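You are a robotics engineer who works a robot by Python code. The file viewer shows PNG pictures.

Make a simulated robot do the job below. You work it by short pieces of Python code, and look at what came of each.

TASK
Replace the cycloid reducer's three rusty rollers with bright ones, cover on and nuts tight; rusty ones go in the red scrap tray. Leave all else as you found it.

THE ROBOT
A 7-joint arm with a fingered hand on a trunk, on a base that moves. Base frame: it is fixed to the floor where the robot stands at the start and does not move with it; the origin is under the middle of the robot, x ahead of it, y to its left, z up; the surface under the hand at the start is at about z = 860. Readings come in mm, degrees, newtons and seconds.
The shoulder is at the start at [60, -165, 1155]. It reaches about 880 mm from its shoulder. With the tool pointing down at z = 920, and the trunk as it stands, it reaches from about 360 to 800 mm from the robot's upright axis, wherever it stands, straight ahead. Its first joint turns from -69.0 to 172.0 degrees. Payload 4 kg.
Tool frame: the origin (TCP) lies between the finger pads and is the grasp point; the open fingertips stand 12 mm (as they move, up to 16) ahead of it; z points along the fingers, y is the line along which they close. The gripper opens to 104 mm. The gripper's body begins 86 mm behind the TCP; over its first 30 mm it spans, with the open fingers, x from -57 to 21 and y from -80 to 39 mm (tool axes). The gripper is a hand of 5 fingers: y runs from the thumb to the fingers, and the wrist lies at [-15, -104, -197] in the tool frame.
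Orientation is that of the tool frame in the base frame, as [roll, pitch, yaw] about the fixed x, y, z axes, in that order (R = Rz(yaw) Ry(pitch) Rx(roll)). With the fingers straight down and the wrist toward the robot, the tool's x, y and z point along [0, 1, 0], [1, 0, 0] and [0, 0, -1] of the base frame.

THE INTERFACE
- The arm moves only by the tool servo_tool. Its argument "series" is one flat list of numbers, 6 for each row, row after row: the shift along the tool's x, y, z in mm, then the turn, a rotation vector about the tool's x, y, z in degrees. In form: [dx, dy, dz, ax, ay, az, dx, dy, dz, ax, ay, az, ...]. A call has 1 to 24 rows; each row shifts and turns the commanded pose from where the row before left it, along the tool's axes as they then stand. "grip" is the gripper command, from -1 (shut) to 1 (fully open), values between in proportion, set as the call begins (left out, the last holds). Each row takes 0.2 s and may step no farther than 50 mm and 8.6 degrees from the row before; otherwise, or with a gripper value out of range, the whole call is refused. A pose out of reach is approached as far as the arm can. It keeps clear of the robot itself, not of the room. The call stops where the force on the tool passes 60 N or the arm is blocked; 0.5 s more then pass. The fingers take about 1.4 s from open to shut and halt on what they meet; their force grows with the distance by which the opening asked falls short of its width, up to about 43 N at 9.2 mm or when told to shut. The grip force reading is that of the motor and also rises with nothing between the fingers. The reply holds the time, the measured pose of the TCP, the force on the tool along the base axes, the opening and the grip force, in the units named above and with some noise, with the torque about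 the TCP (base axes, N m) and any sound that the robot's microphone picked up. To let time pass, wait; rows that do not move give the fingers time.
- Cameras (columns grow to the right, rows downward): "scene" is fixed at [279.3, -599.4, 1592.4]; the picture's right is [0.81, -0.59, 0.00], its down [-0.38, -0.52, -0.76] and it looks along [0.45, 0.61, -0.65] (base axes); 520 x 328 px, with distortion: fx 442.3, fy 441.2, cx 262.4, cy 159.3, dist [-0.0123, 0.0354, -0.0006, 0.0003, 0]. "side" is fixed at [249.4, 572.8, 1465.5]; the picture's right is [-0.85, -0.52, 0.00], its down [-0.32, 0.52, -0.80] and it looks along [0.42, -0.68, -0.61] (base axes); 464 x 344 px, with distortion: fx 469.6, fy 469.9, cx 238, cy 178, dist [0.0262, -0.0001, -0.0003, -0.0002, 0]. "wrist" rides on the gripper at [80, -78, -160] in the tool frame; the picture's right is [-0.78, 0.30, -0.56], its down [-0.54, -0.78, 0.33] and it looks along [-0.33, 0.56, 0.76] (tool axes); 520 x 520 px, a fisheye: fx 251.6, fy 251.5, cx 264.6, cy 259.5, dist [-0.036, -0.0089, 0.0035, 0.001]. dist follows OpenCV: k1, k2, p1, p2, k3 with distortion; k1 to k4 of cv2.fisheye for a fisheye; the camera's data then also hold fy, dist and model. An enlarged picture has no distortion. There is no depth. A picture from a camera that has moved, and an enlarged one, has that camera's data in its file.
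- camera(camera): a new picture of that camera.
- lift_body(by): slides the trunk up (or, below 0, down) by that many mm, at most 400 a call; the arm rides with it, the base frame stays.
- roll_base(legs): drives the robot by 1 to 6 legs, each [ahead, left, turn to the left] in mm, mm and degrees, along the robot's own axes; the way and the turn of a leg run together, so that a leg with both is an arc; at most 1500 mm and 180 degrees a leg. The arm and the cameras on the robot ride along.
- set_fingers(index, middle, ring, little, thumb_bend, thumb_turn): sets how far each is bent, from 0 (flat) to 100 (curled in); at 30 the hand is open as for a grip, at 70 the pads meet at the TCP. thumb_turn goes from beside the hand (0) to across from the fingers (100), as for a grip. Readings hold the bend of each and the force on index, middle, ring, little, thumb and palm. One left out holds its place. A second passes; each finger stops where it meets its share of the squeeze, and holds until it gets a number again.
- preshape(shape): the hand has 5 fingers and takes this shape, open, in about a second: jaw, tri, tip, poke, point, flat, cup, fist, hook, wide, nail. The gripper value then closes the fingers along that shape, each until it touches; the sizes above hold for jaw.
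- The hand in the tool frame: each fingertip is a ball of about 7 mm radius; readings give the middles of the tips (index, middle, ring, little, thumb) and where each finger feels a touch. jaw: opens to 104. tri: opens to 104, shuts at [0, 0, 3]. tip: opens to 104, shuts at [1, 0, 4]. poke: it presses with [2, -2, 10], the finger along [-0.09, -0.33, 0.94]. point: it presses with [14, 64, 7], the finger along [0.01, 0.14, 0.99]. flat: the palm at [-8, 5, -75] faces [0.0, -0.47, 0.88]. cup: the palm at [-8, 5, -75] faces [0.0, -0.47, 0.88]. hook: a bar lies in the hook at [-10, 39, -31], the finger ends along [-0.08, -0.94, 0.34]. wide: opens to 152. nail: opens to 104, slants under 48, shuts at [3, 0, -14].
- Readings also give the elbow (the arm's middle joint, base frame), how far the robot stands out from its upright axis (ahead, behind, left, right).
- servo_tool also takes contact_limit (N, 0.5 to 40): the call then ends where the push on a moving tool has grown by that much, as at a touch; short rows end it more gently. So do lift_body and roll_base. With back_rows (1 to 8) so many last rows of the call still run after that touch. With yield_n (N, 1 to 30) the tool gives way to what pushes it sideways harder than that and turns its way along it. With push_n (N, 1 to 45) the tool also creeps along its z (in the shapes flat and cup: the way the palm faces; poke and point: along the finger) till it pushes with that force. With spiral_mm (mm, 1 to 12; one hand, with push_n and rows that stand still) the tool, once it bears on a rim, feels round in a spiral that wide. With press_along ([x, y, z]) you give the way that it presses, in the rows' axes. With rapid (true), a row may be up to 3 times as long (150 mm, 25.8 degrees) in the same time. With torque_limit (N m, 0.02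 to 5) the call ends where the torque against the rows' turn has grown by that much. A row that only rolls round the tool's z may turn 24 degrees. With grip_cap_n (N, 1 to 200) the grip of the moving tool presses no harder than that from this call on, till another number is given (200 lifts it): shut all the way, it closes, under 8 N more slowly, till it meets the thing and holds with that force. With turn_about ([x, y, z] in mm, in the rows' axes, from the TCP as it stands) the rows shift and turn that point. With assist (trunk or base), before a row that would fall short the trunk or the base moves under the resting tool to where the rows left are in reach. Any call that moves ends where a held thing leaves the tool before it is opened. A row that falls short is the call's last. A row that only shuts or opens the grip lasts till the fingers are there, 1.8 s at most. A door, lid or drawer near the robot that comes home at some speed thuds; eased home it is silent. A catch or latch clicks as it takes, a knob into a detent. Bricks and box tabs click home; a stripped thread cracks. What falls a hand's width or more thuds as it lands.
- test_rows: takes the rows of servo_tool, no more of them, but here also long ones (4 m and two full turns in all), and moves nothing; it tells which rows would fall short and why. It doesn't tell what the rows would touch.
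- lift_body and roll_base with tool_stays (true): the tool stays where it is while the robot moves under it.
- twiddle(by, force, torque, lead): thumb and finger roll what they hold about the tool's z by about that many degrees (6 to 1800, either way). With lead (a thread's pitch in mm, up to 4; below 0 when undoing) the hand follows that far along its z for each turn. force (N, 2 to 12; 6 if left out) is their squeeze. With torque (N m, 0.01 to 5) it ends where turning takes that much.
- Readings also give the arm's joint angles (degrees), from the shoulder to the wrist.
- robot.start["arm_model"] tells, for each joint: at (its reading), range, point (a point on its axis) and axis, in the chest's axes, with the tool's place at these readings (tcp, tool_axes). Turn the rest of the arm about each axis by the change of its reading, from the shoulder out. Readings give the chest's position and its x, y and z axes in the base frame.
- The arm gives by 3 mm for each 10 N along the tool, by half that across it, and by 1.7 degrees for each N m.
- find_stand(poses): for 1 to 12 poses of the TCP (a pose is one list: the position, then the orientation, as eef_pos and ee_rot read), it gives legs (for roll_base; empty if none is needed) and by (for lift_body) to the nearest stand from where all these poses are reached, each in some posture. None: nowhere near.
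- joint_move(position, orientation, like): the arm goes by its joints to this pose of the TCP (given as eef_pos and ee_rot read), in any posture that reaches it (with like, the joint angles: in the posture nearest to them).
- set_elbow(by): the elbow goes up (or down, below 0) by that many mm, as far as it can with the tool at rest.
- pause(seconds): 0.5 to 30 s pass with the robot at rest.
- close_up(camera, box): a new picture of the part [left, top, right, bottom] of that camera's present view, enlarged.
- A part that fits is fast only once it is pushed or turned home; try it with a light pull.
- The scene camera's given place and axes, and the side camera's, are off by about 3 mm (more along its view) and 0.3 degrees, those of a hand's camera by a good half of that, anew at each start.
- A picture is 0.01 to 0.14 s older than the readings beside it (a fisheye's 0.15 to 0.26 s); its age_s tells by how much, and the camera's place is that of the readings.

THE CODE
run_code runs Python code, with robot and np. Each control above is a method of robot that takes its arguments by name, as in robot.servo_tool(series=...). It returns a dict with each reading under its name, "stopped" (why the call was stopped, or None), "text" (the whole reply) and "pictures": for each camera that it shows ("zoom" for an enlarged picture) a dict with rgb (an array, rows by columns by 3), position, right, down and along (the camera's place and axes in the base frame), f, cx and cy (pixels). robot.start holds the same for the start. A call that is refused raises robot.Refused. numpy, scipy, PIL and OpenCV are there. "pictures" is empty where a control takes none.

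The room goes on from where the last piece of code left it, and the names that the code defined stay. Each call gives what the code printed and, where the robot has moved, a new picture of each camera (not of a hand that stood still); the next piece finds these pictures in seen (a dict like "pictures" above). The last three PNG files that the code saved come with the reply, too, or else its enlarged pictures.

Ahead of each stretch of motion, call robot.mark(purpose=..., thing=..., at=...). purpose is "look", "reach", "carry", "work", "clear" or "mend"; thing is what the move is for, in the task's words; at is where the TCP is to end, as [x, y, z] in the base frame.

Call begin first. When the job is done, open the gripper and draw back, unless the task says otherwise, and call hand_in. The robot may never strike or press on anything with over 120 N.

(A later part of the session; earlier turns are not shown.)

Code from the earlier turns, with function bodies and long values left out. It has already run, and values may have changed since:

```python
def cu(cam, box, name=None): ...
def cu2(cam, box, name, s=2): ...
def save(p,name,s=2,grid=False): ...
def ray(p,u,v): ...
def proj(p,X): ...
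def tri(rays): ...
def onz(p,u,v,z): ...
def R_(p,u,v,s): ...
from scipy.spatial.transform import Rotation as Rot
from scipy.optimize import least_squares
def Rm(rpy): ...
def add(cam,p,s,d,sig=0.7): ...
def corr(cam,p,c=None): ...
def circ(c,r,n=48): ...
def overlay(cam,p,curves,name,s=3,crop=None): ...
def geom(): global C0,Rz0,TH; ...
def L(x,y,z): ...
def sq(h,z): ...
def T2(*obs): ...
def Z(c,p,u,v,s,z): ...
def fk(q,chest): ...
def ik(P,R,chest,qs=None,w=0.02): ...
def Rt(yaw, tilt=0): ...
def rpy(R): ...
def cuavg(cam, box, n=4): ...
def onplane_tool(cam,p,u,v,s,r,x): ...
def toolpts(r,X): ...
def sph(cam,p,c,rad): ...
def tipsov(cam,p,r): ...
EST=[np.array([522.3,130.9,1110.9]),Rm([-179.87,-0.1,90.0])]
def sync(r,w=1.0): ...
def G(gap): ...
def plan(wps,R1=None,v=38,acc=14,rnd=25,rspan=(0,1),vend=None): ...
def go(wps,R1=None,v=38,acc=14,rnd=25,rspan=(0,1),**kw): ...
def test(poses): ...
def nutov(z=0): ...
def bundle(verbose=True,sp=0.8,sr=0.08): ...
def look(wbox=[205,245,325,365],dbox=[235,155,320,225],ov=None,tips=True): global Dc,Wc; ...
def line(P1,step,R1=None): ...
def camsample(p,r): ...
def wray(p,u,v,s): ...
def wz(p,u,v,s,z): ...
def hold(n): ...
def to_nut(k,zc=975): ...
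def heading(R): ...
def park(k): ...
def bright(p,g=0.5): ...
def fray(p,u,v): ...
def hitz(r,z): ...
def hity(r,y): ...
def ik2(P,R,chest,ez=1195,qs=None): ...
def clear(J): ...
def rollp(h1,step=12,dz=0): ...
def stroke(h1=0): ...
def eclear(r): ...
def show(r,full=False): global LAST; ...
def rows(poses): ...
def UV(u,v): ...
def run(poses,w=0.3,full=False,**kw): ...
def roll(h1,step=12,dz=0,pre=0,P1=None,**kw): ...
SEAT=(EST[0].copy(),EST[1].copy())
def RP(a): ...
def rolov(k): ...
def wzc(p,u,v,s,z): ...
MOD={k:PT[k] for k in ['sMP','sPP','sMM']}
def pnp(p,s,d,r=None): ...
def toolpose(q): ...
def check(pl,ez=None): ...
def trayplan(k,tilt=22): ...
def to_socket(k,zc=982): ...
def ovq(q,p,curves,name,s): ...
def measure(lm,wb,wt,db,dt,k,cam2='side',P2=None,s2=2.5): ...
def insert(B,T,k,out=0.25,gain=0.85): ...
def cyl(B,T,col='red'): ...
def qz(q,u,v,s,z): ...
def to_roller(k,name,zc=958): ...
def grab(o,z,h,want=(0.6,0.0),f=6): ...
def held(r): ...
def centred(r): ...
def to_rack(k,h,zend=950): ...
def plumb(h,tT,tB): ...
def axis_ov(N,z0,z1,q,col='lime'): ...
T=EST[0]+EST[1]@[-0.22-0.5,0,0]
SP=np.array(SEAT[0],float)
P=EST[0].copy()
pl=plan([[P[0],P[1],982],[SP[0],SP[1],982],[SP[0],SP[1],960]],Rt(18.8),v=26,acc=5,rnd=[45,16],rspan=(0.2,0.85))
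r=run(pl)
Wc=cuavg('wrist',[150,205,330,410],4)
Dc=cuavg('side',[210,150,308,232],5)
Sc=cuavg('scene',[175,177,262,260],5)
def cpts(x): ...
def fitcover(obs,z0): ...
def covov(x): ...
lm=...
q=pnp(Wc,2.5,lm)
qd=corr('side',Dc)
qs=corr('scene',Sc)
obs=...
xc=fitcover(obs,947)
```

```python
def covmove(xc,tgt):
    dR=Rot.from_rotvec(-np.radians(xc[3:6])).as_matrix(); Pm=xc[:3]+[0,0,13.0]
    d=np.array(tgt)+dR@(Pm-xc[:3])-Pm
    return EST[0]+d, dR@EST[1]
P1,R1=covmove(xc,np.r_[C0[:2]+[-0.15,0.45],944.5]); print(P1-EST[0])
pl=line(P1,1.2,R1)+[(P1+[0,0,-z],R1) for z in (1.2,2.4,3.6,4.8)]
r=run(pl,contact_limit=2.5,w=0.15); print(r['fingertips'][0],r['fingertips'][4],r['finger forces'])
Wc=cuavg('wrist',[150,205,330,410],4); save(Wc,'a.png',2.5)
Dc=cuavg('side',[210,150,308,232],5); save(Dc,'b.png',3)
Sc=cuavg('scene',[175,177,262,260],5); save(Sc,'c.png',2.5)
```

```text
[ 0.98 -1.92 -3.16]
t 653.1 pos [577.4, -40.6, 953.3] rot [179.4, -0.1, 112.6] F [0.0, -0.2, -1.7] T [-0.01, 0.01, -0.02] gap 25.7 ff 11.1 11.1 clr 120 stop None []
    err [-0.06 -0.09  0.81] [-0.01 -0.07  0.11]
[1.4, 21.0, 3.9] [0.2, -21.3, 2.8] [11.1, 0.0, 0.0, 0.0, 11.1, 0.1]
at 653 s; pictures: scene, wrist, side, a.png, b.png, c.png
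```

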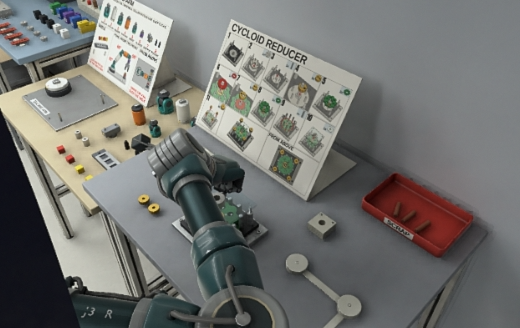

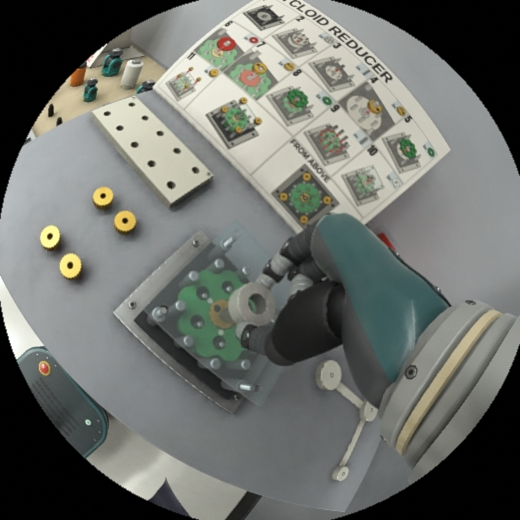

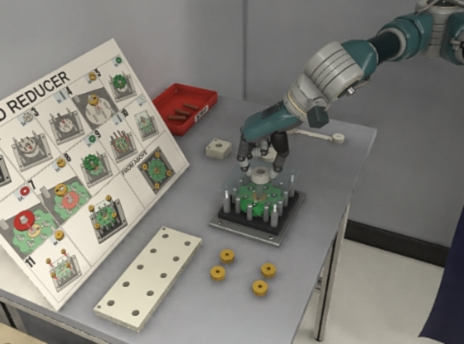

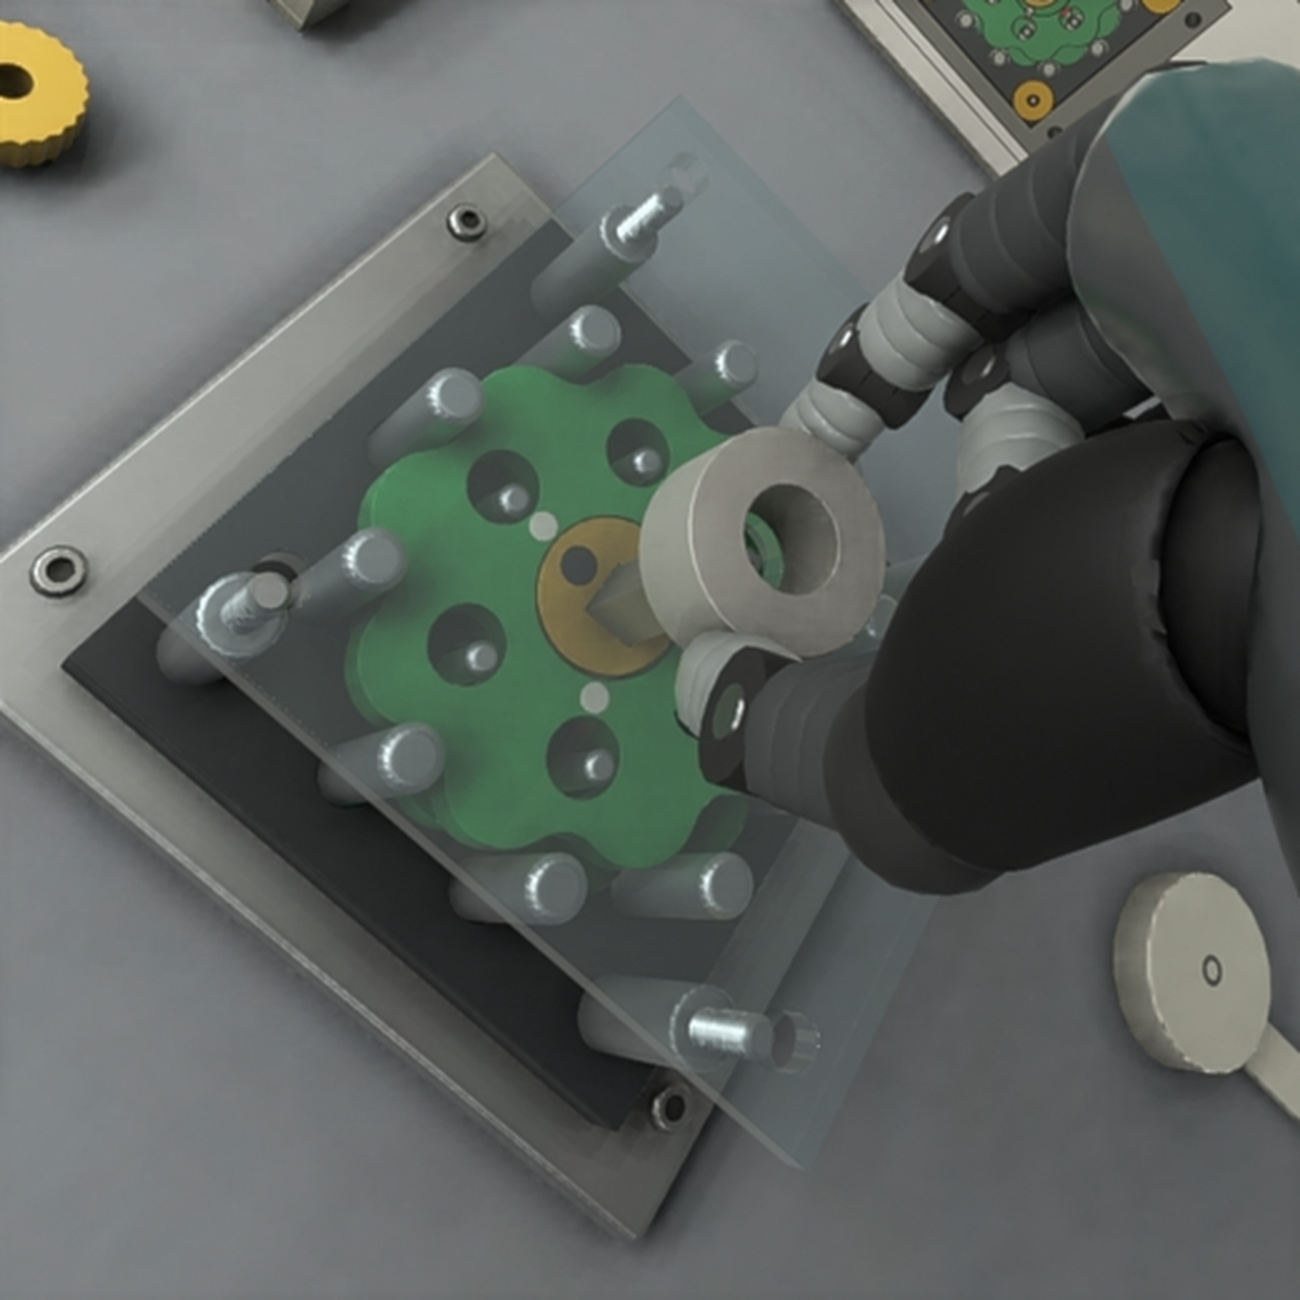

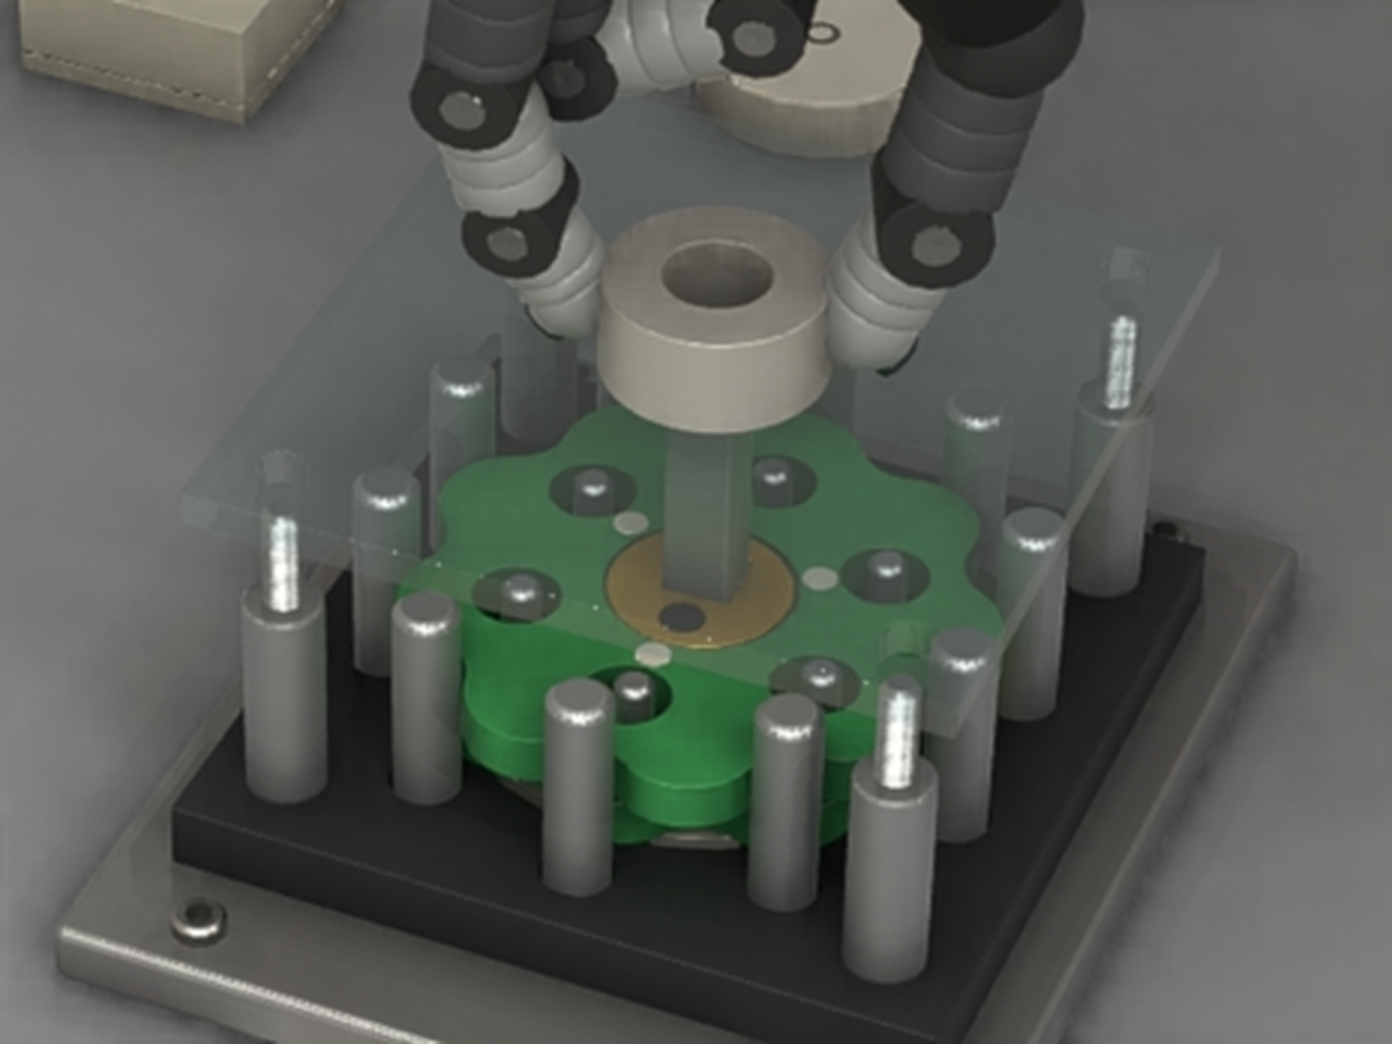

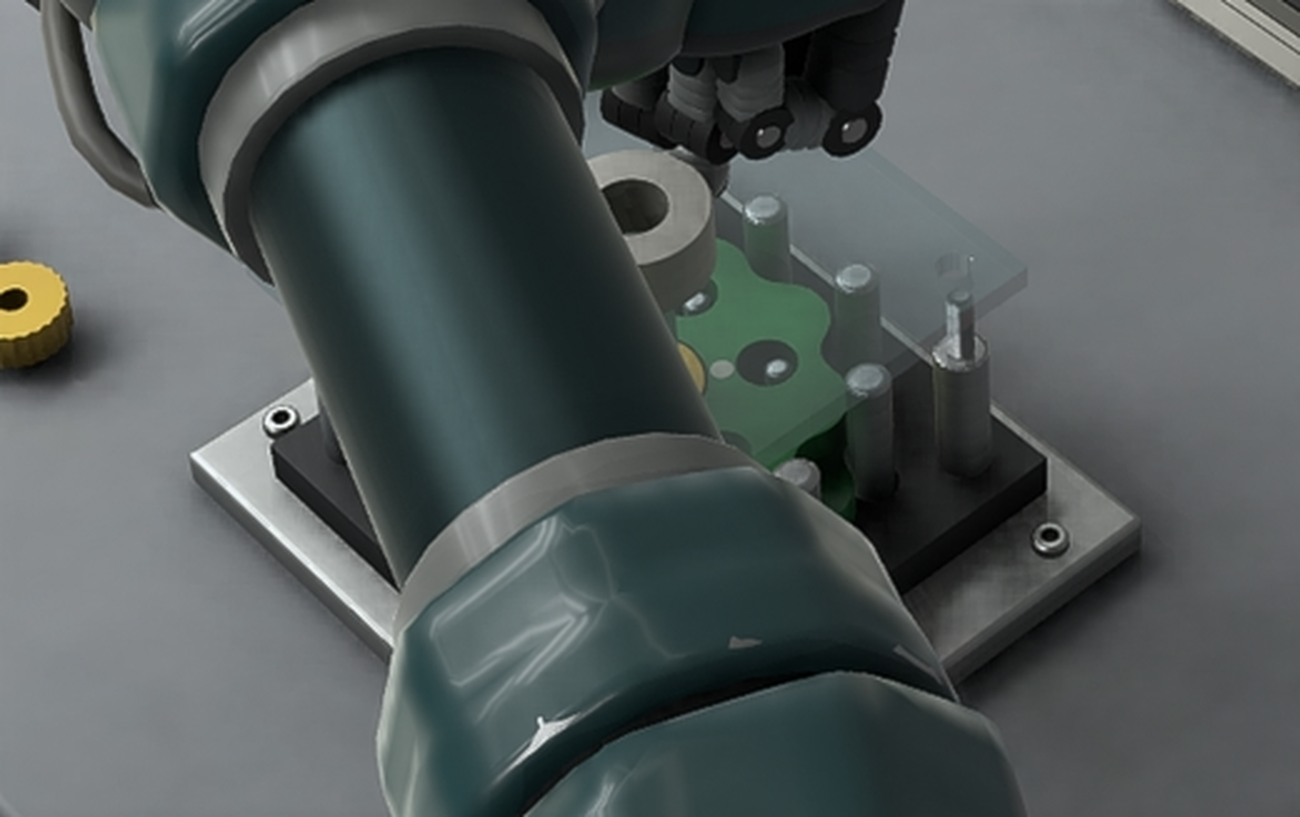

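```python
lm={'sMP':(59,570),'sPP':(468,219),'tPP':(670,195),'tMP':(271,591),'tMM':(759,1038),'r54':(598,328),'r18':(739,360),'r90':(459,392),'r126':(378,555),'r162':(415,756),'r-162':(563,888),'r-126':(732,885)}
q=pnp(Wc,2.5,lm); qd=corr('side',Dc); qs=corr('scene',Sc)
obs=[(q,2.5,{'hub':(791,539),'hPP':(686,179),'hMP':(277,582),'hMM':(791,1043),'cPP':(681,96),'cMM':(806,1168)},1),
     (qd,3,{'hub':(718,274),'hPP':(284,480),'hMP':(903,652),'hMM':(1126,277),'cPP':(182,494),'cMM':(1220,247)},1),
     (qs,2.5,{'hub':(634,206),'hPM':(955,275),'cPM':(1028,269)},1)]
xc=fitcover(obs,940); print(toolpose(q)[0],EST[0])
```

```text
pnp [ 0.63 -0.34  0.83 -0.02  0.09  0.21] res [-0.  -0.8  0.9  0.2  1.7 -0.5  0.4 -0.   2.5 -0.2  0.   0.   0.7  0.6 -1.   0.8 -0.5  0.9 -0.5  0.1 -2.  -0.9 -1.1 -0.2]
centre off [-0.43  0.52] z top 940.4245013965314 rotvec [0.12 0.37 0.06] half 57.64284270860961 res [ 0.9 -0.  -1.   0.8 -0.3  0.4 -4.  -0.9  0.5  0.4  0.1  0.  -0.4 -0.6 -0.7  0.5  0.7  0.1  0.3  1.1 -0.4 -1.4 -0.1 -1.3 -1.  -0.5  0.4  0.5  0.1 -0.3]
PP [-0.53  0.58  2.07]
MP [-0.51  0.47  2.65]
MM [-0.41  0.49  2.38]
PM [-0.43  0.59  1.8 ]
[576.06 -41.3  953.27] [577.45 -40.53 952.61]
at 653 s; pictures: none, as the robot has not moved
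```

```python
P1=EST[0]+[0.3,-0.3,-0.5]; R1=EST[1].copy()
pl=[(P1+[0,0,-z],R1) for z in (0,1,2,3,4.2,6,8.5,11,13.5,15.5,17.2,18.5,19.5,20.3,21)]
r=run(pl,contact_limit=3,w=0.15); print(r['fingertips'][0],r['fingertips'][4],r['finger forces'])
Wc=cuavg('wrist',[150,205,330,410],4); save(Wc,'a.png',2.5)
Dc=cuavg('side',[210,150,308,232],5); qd=corr('side',Dc); ovq(qd,Dc,covov(np.r_[C0[:2],920.5,0,0,0,57.6]),'b.png',3)
```

```text
t 654.7 pos [578.1, -41.4, 951.1] rot [179.3, -0.1, 112.6] F [-0.1, -0.1, -0.6] T [-0.03, 0.02, -0.02] gap 25.9 ff 11.4 11.2 clr 120 stop stopped in row 5: the force on the tool changed by as much as was asked; the commanded pose now lies on the row's line, as far along as the tool got []
    err [ 0.35 -0.57 19.99] [ 0.03 -0.16  0.09]
[-0.1, 20.6, 4.2] [-0.7, -20.9, 2.5] [11.4, 0.0, 0.0, 0.0, 11.2, 0.0]
at 655 s; pictures: scene, wrist, side, a.png, b.png
```

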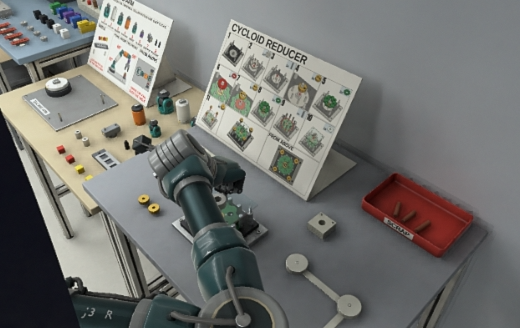

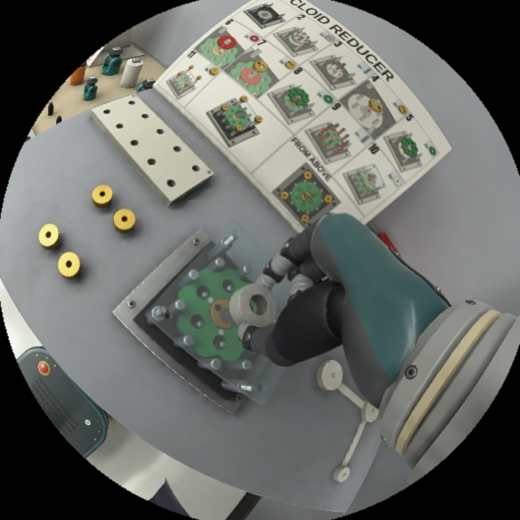

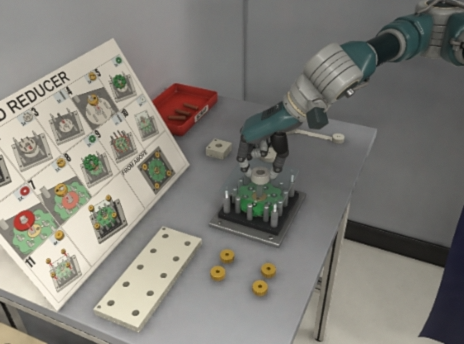

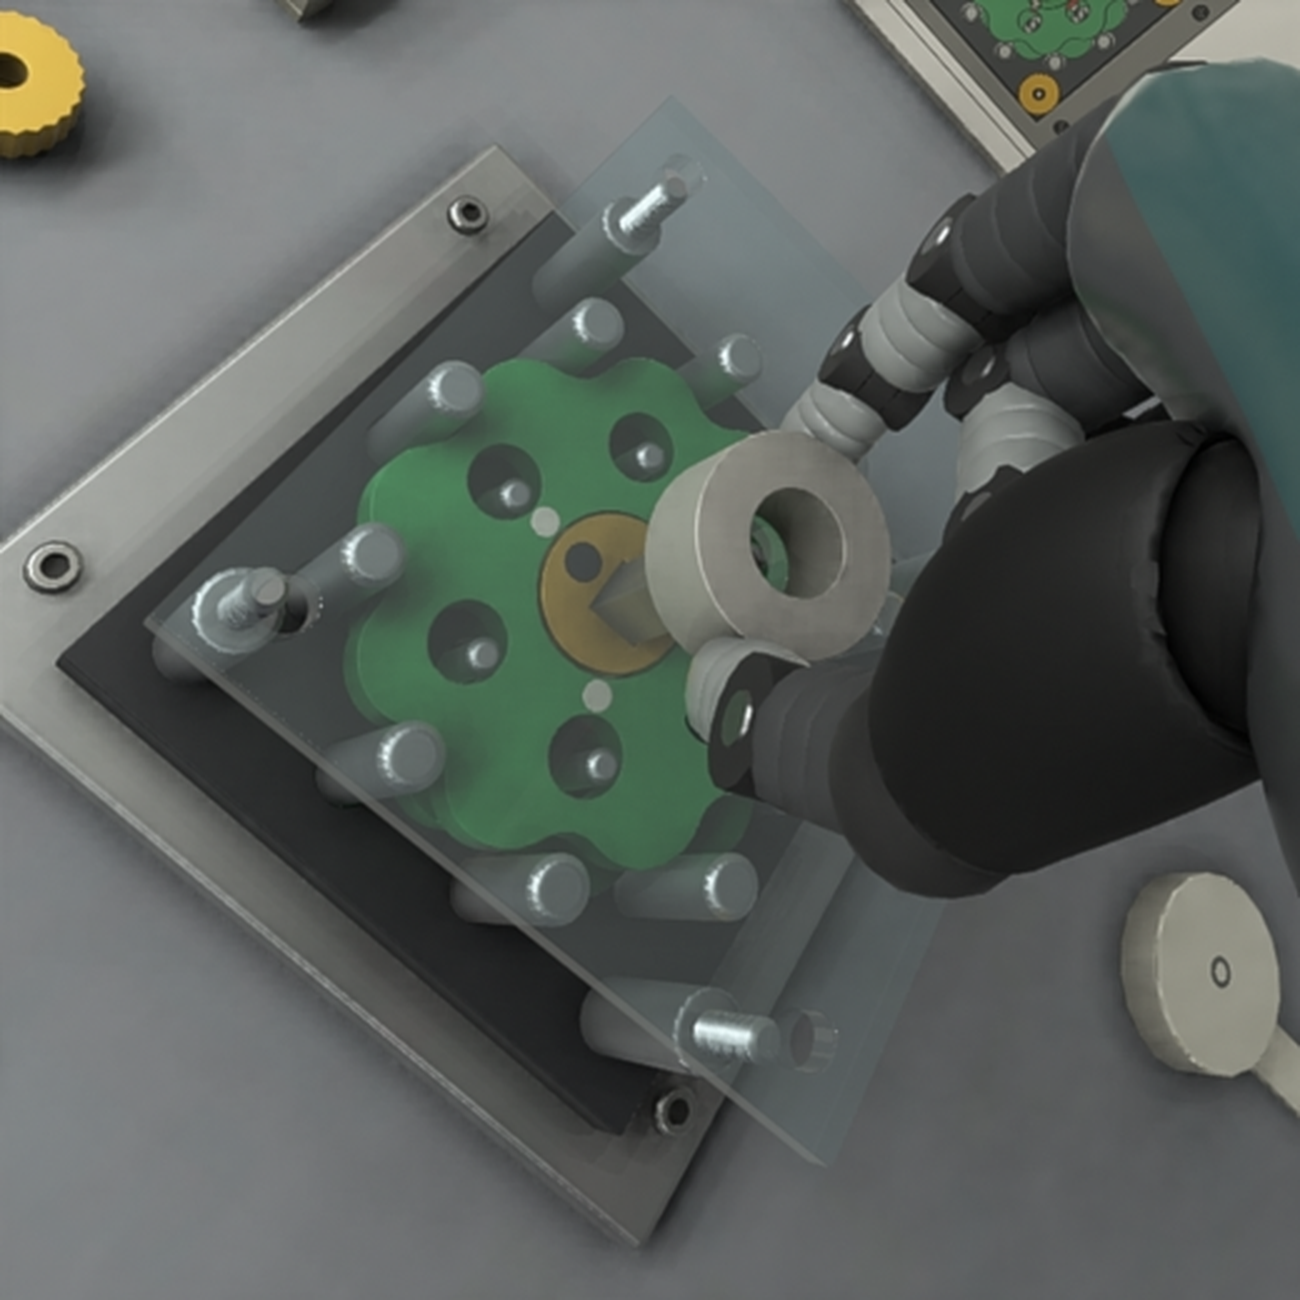

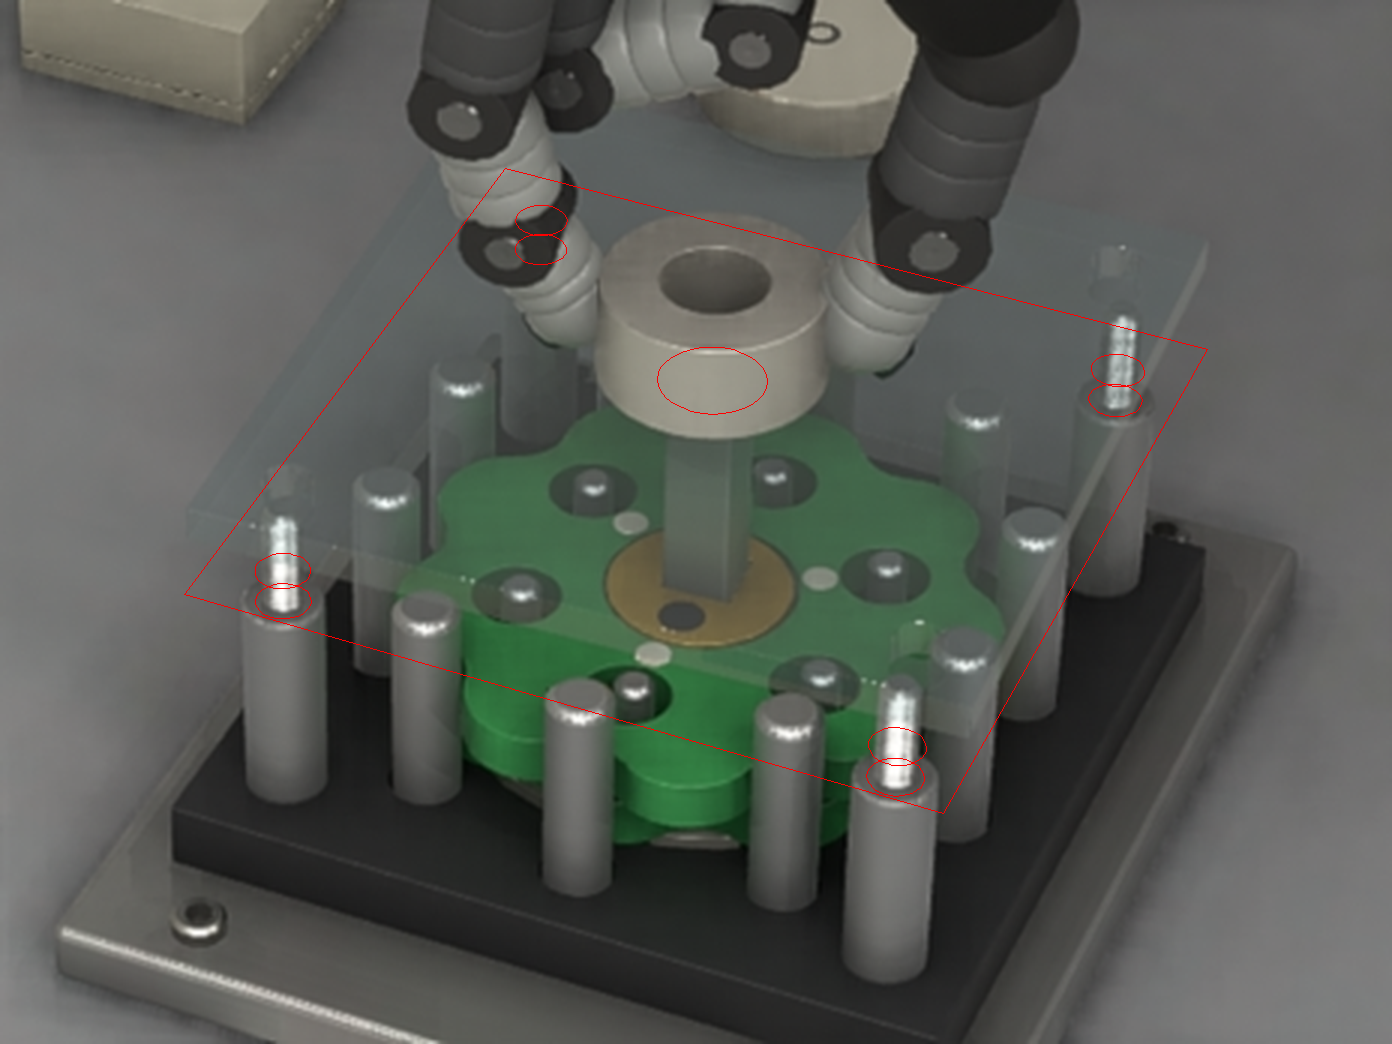

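```python
Sc=cuavg('scene',[175,177,262,260],5); save(Sc,'c.png',2.5)
W4=cuavg('wrist',[232,282,282,332],4); save(bright(W4,0.8),'a.png',2)
W5=cuavg('wrist',[140,290,185,335],4); save(bright(W5,0.7),'b.png',2)
```

```text
at 655 s; pictures: c.png, a.png, b.png
```

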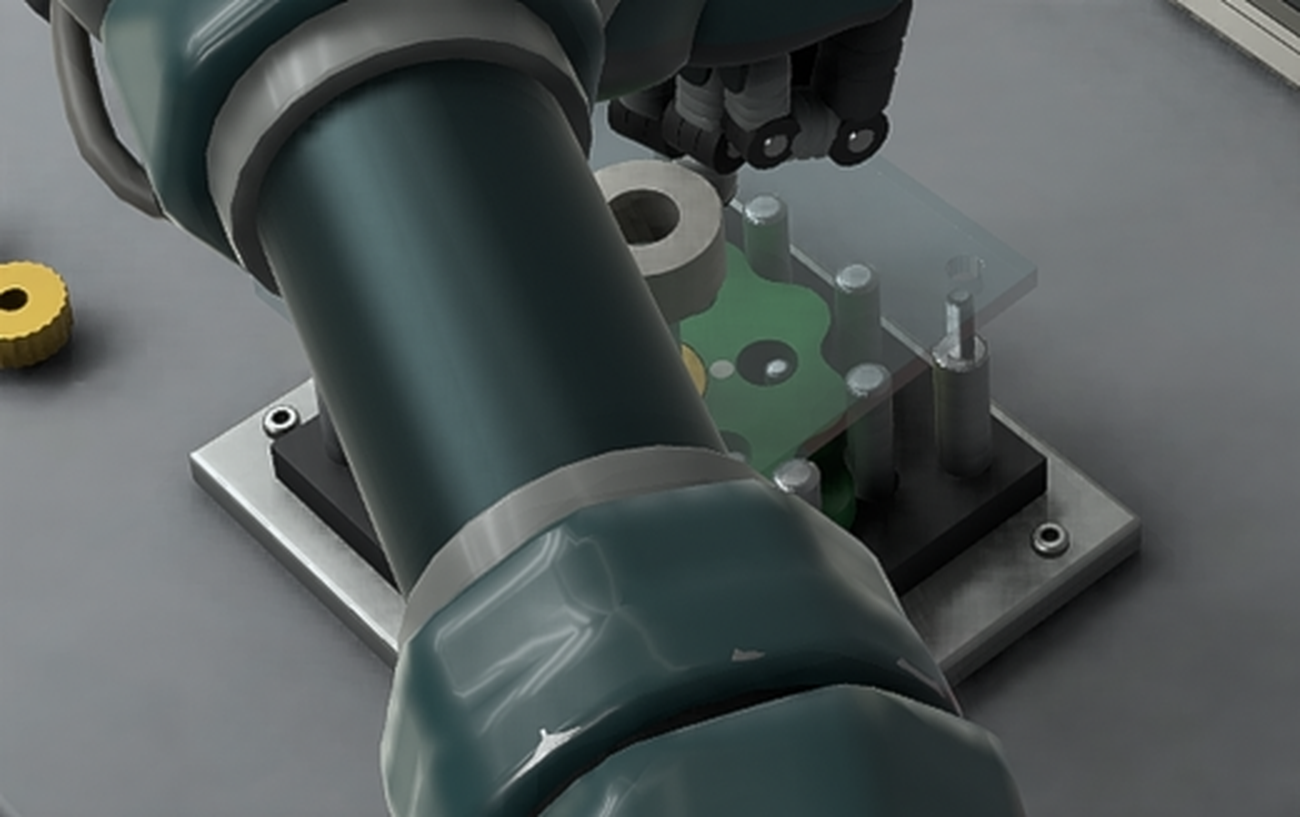

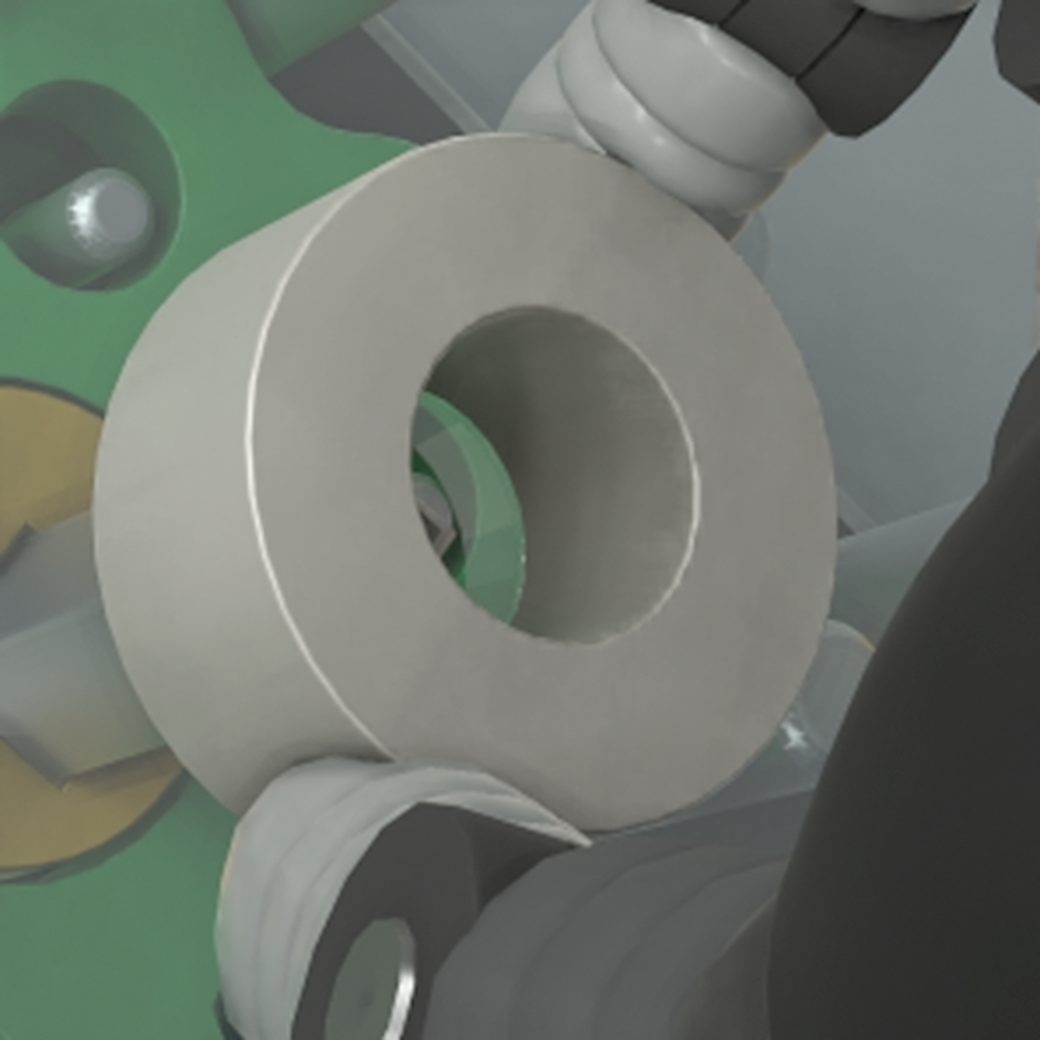

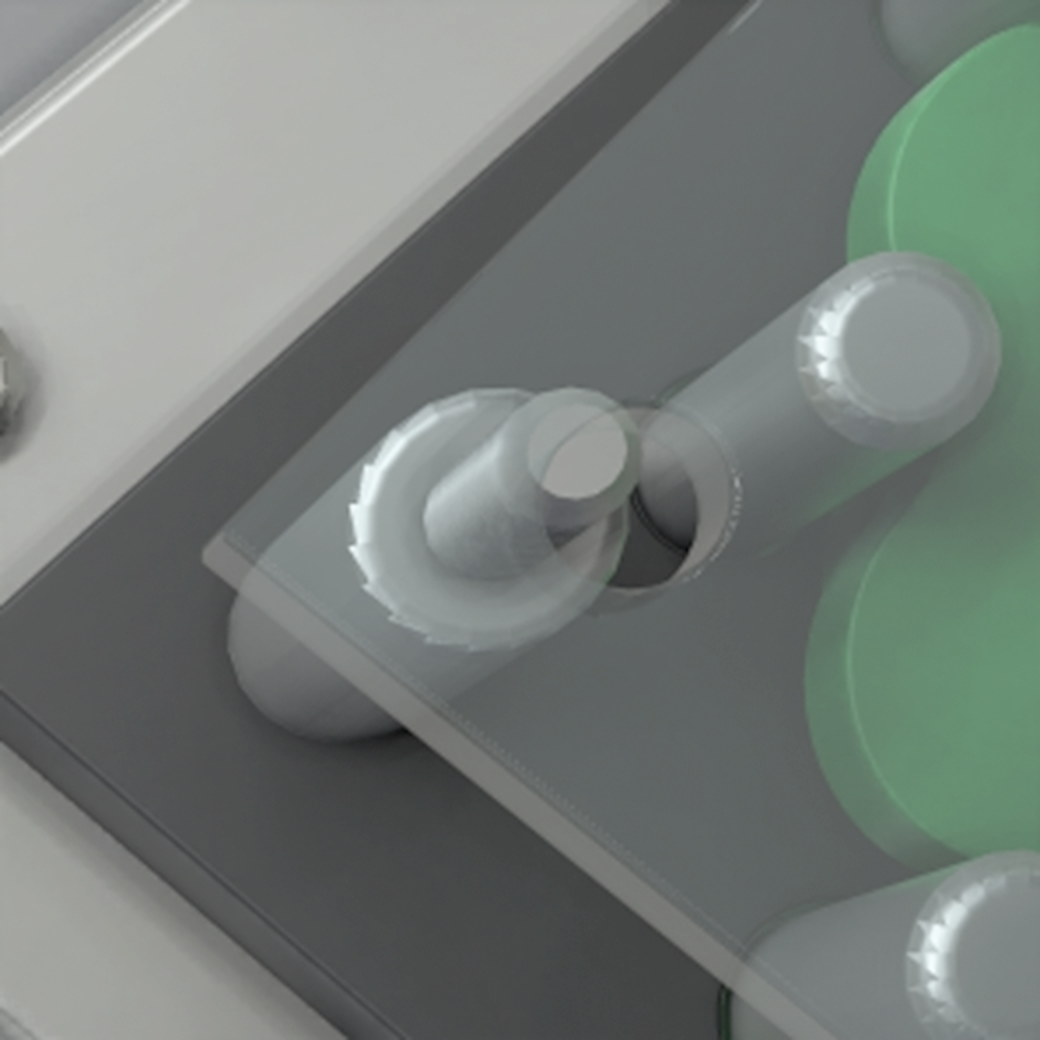

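```python
lm={'sMP':(53,565),'sPP':(470,212),'tPP':(675,188),'tMP':(267,587),'tMM':(766,1039),'r54':(602,321),'r18':(743,355),'r90':(460,386),'r126':(378,550),'r162':(416,754),'r-162':(565,888),'r-126':(737,886)}
q=pnp(Wc,2.5,lm); qd=corr('side',Dc); qs=corr('scene',Sc)
obs=[(q,2.5,{'hub':(799,543),'hPP':(680,180),'hMP':(284,605),'hMM':(809,1042),'cPP':(672,95),'cMM':(827,1166)},1),
     (qd,3,{'hub':(715,279),'hPP':(288,495),'hMP':(914,651),'hMM':(1115,274),'cPP':(188,510),'cMM':(1208,240)},1),
     (qs,2.5,{'hub':(643,216),'hPM':(964,277),'cPM':(1037,269)},1)]
xc=fitcover(obs,940); print(toolpose(q)[0],EST[0])
ovq(q,Wc,covov(xc),'a.png',2.5); ovq(qd,Dc,covov(xc),'b.png',3)
print('shaft',qz(qd,711,415*0+392,3,936.8))
```

```text
pnp [ 0.03  0.32  0.85 -0.01  0.09  0.12] res [ 0.8 -0.4  0.6  0.2  1.  -1.1  0.9 -0.2  1.9  0.5 -0.5  0.1  0.9  0.2 -1.   0.6 -0.6  1.1 -0.8  0.2 -1.9 -0.8 -1.2 -0.5]
centre off [ 0.58 -1.04] z top 937.9940144722237 rotvec [0.13 0.38 2.08] half 57.72655540706462 res [ 0.6 -0.6 -0.9  0.4  0.1 -0.  -2.7 -1.1  0.7  0.1  1.9 -0.2  0.2 -0.3 -0.   0.5  1.5  0.7  0.7  1.1 -0.1 -1.   0.1 -0.5 -1.  -0.2  0.3  0.6  0.2 -0.1]
PP [-1.4   0.41 -0.35]
MP [-0.9  -2.97  0.24]
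MM [ 2.48 -2.47 -0.06]
PM [ 1.98  0.91 -0.65]
[576.8  -41.99 950.18] [578.1 -41.4 951.1]
shaft [574.29 -36.59 936.8 ]
at 655 s; pictures: a.png, b.png
```

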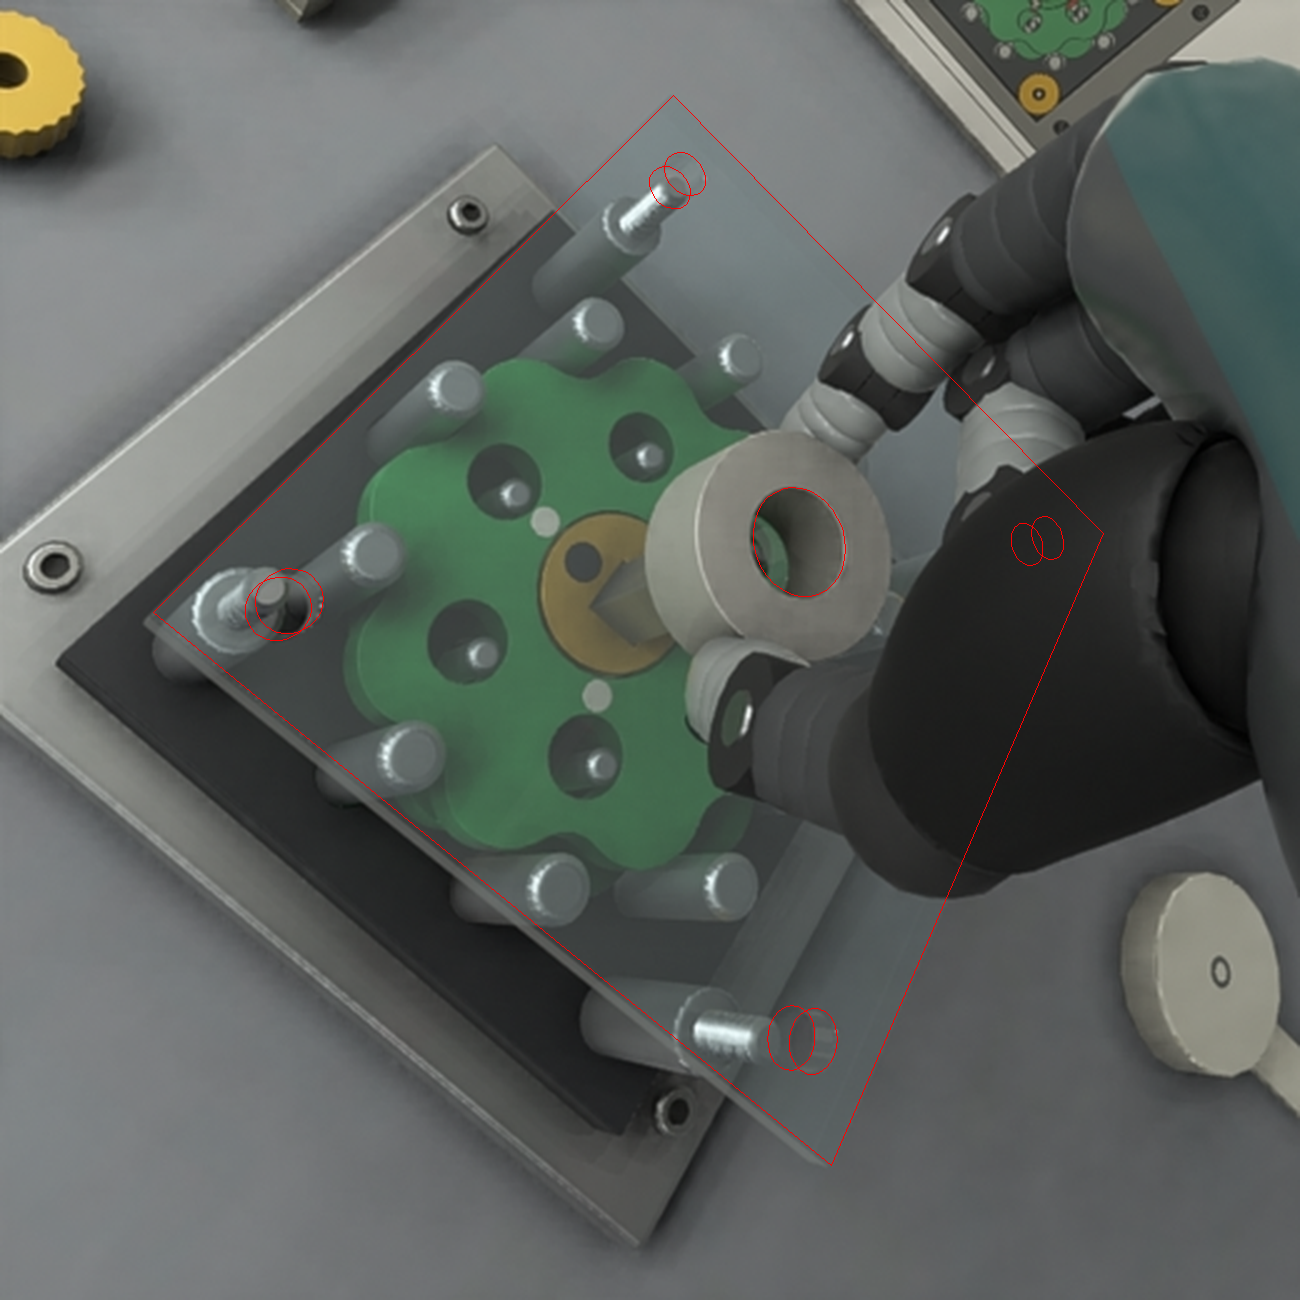

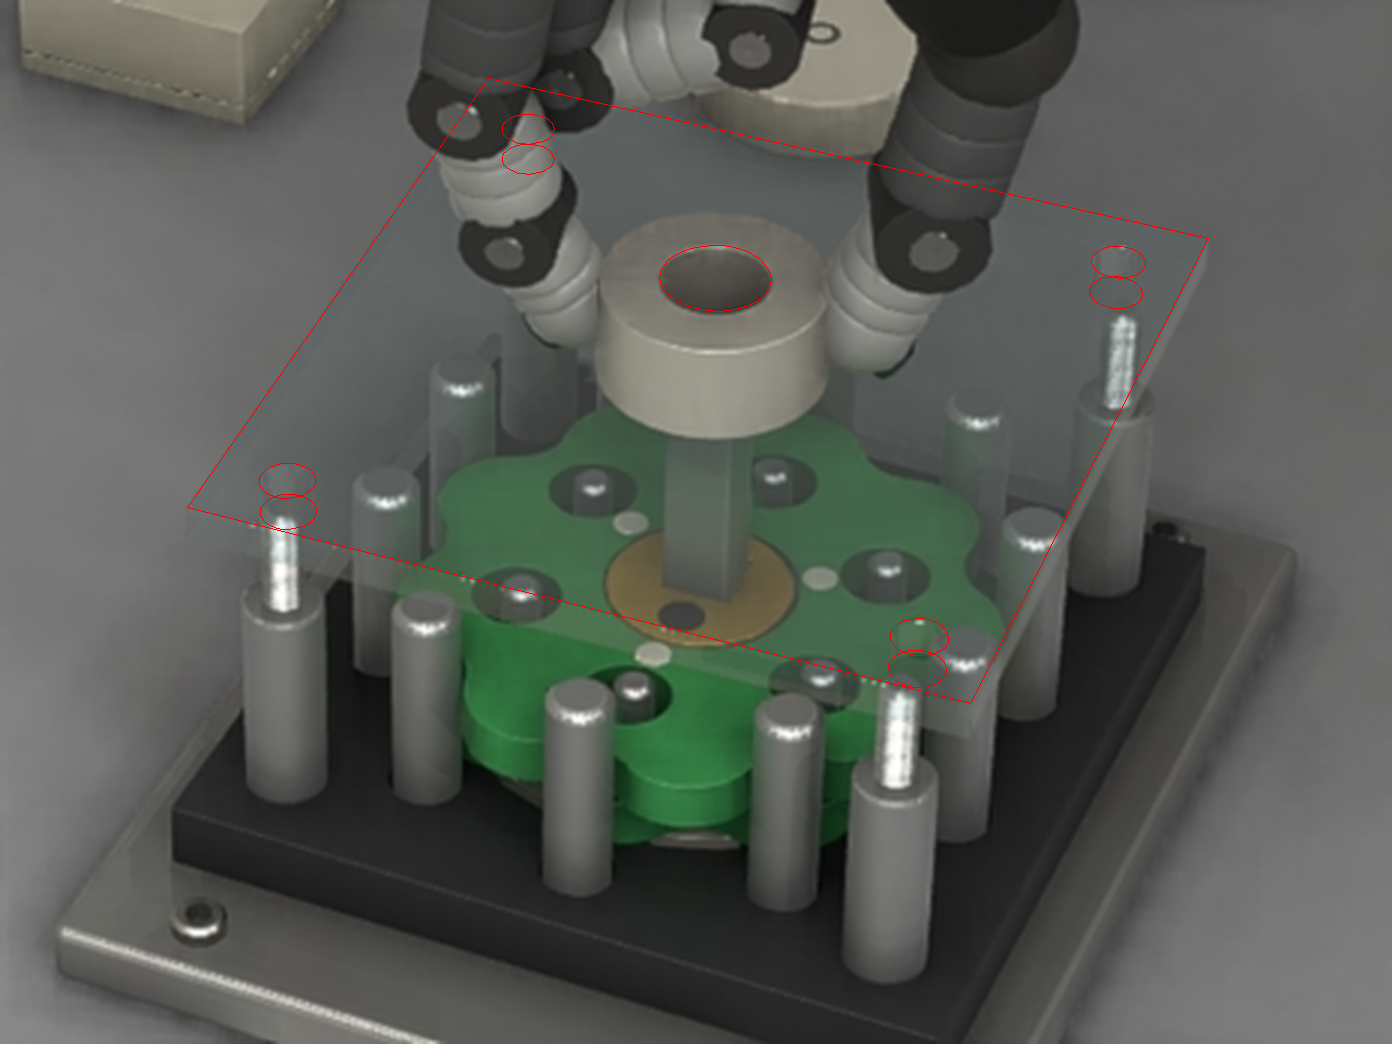

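```python
P1,R1=covmove(xc,np.r_[C0[:2]+[-0.1,0.2],939.0]); print(P1-EST[0])
pl=[(EST[0]+[0,0,0.8],EST[1].copy())]+[(0.5*(EST[0]+P1)+[0,0,0.5],Rot.from_rotvec(0.5*Rot.from_matrix(R1@EST[1].T).as_rotvec()).as_matrix()@EST[1]),(P1,R1),(P1,R1)]+[(P1+[0,0,-z],R1) for z in (0.7,1.4,2.1,2.8,3.6,4.5)]
r=run(pl,contact_limit=3,w=0.15); print(r['fingertips'][0],r['fingertips'][4],r['finger forces'])
Wc=cuavg('wrist',[150,205,330,410],4); save(Wc,'a.png',2.5)
Dc=cuavg('side',[210,150,308,232],5); save(Dc,'b.png',3)
Sc=cuavg('scene',[175,177,262,260],5); save(Sc,'c.png',2.5)
```

```text
[-0.76  1.27  1.01]
t 657.1 pos [577.2, -39.1, 950.2] rot [179.3, 0.1, 110.6] F [-0.8, -0.3, -1.3] T [0.0, 0.0, 0.0] gap 25.7 ff 11.7 11.4 clr 124 stop stopped in row 10: the force on the tool changed by as much as was asked; the commanded pose now lies on the row's line, as far along as the tool got []
    err [-0.14  1.03  2.59] [-0.05  0.31  0.08]
[0.2, 21.0, 3.6] [0.2, -20.8, 2.1] [11.7, 0.0, 0.0, 0.0, 11.4, 0.1]
at 657 s; pictures: scene, wrist, side, a.png, b.png, c.png
```

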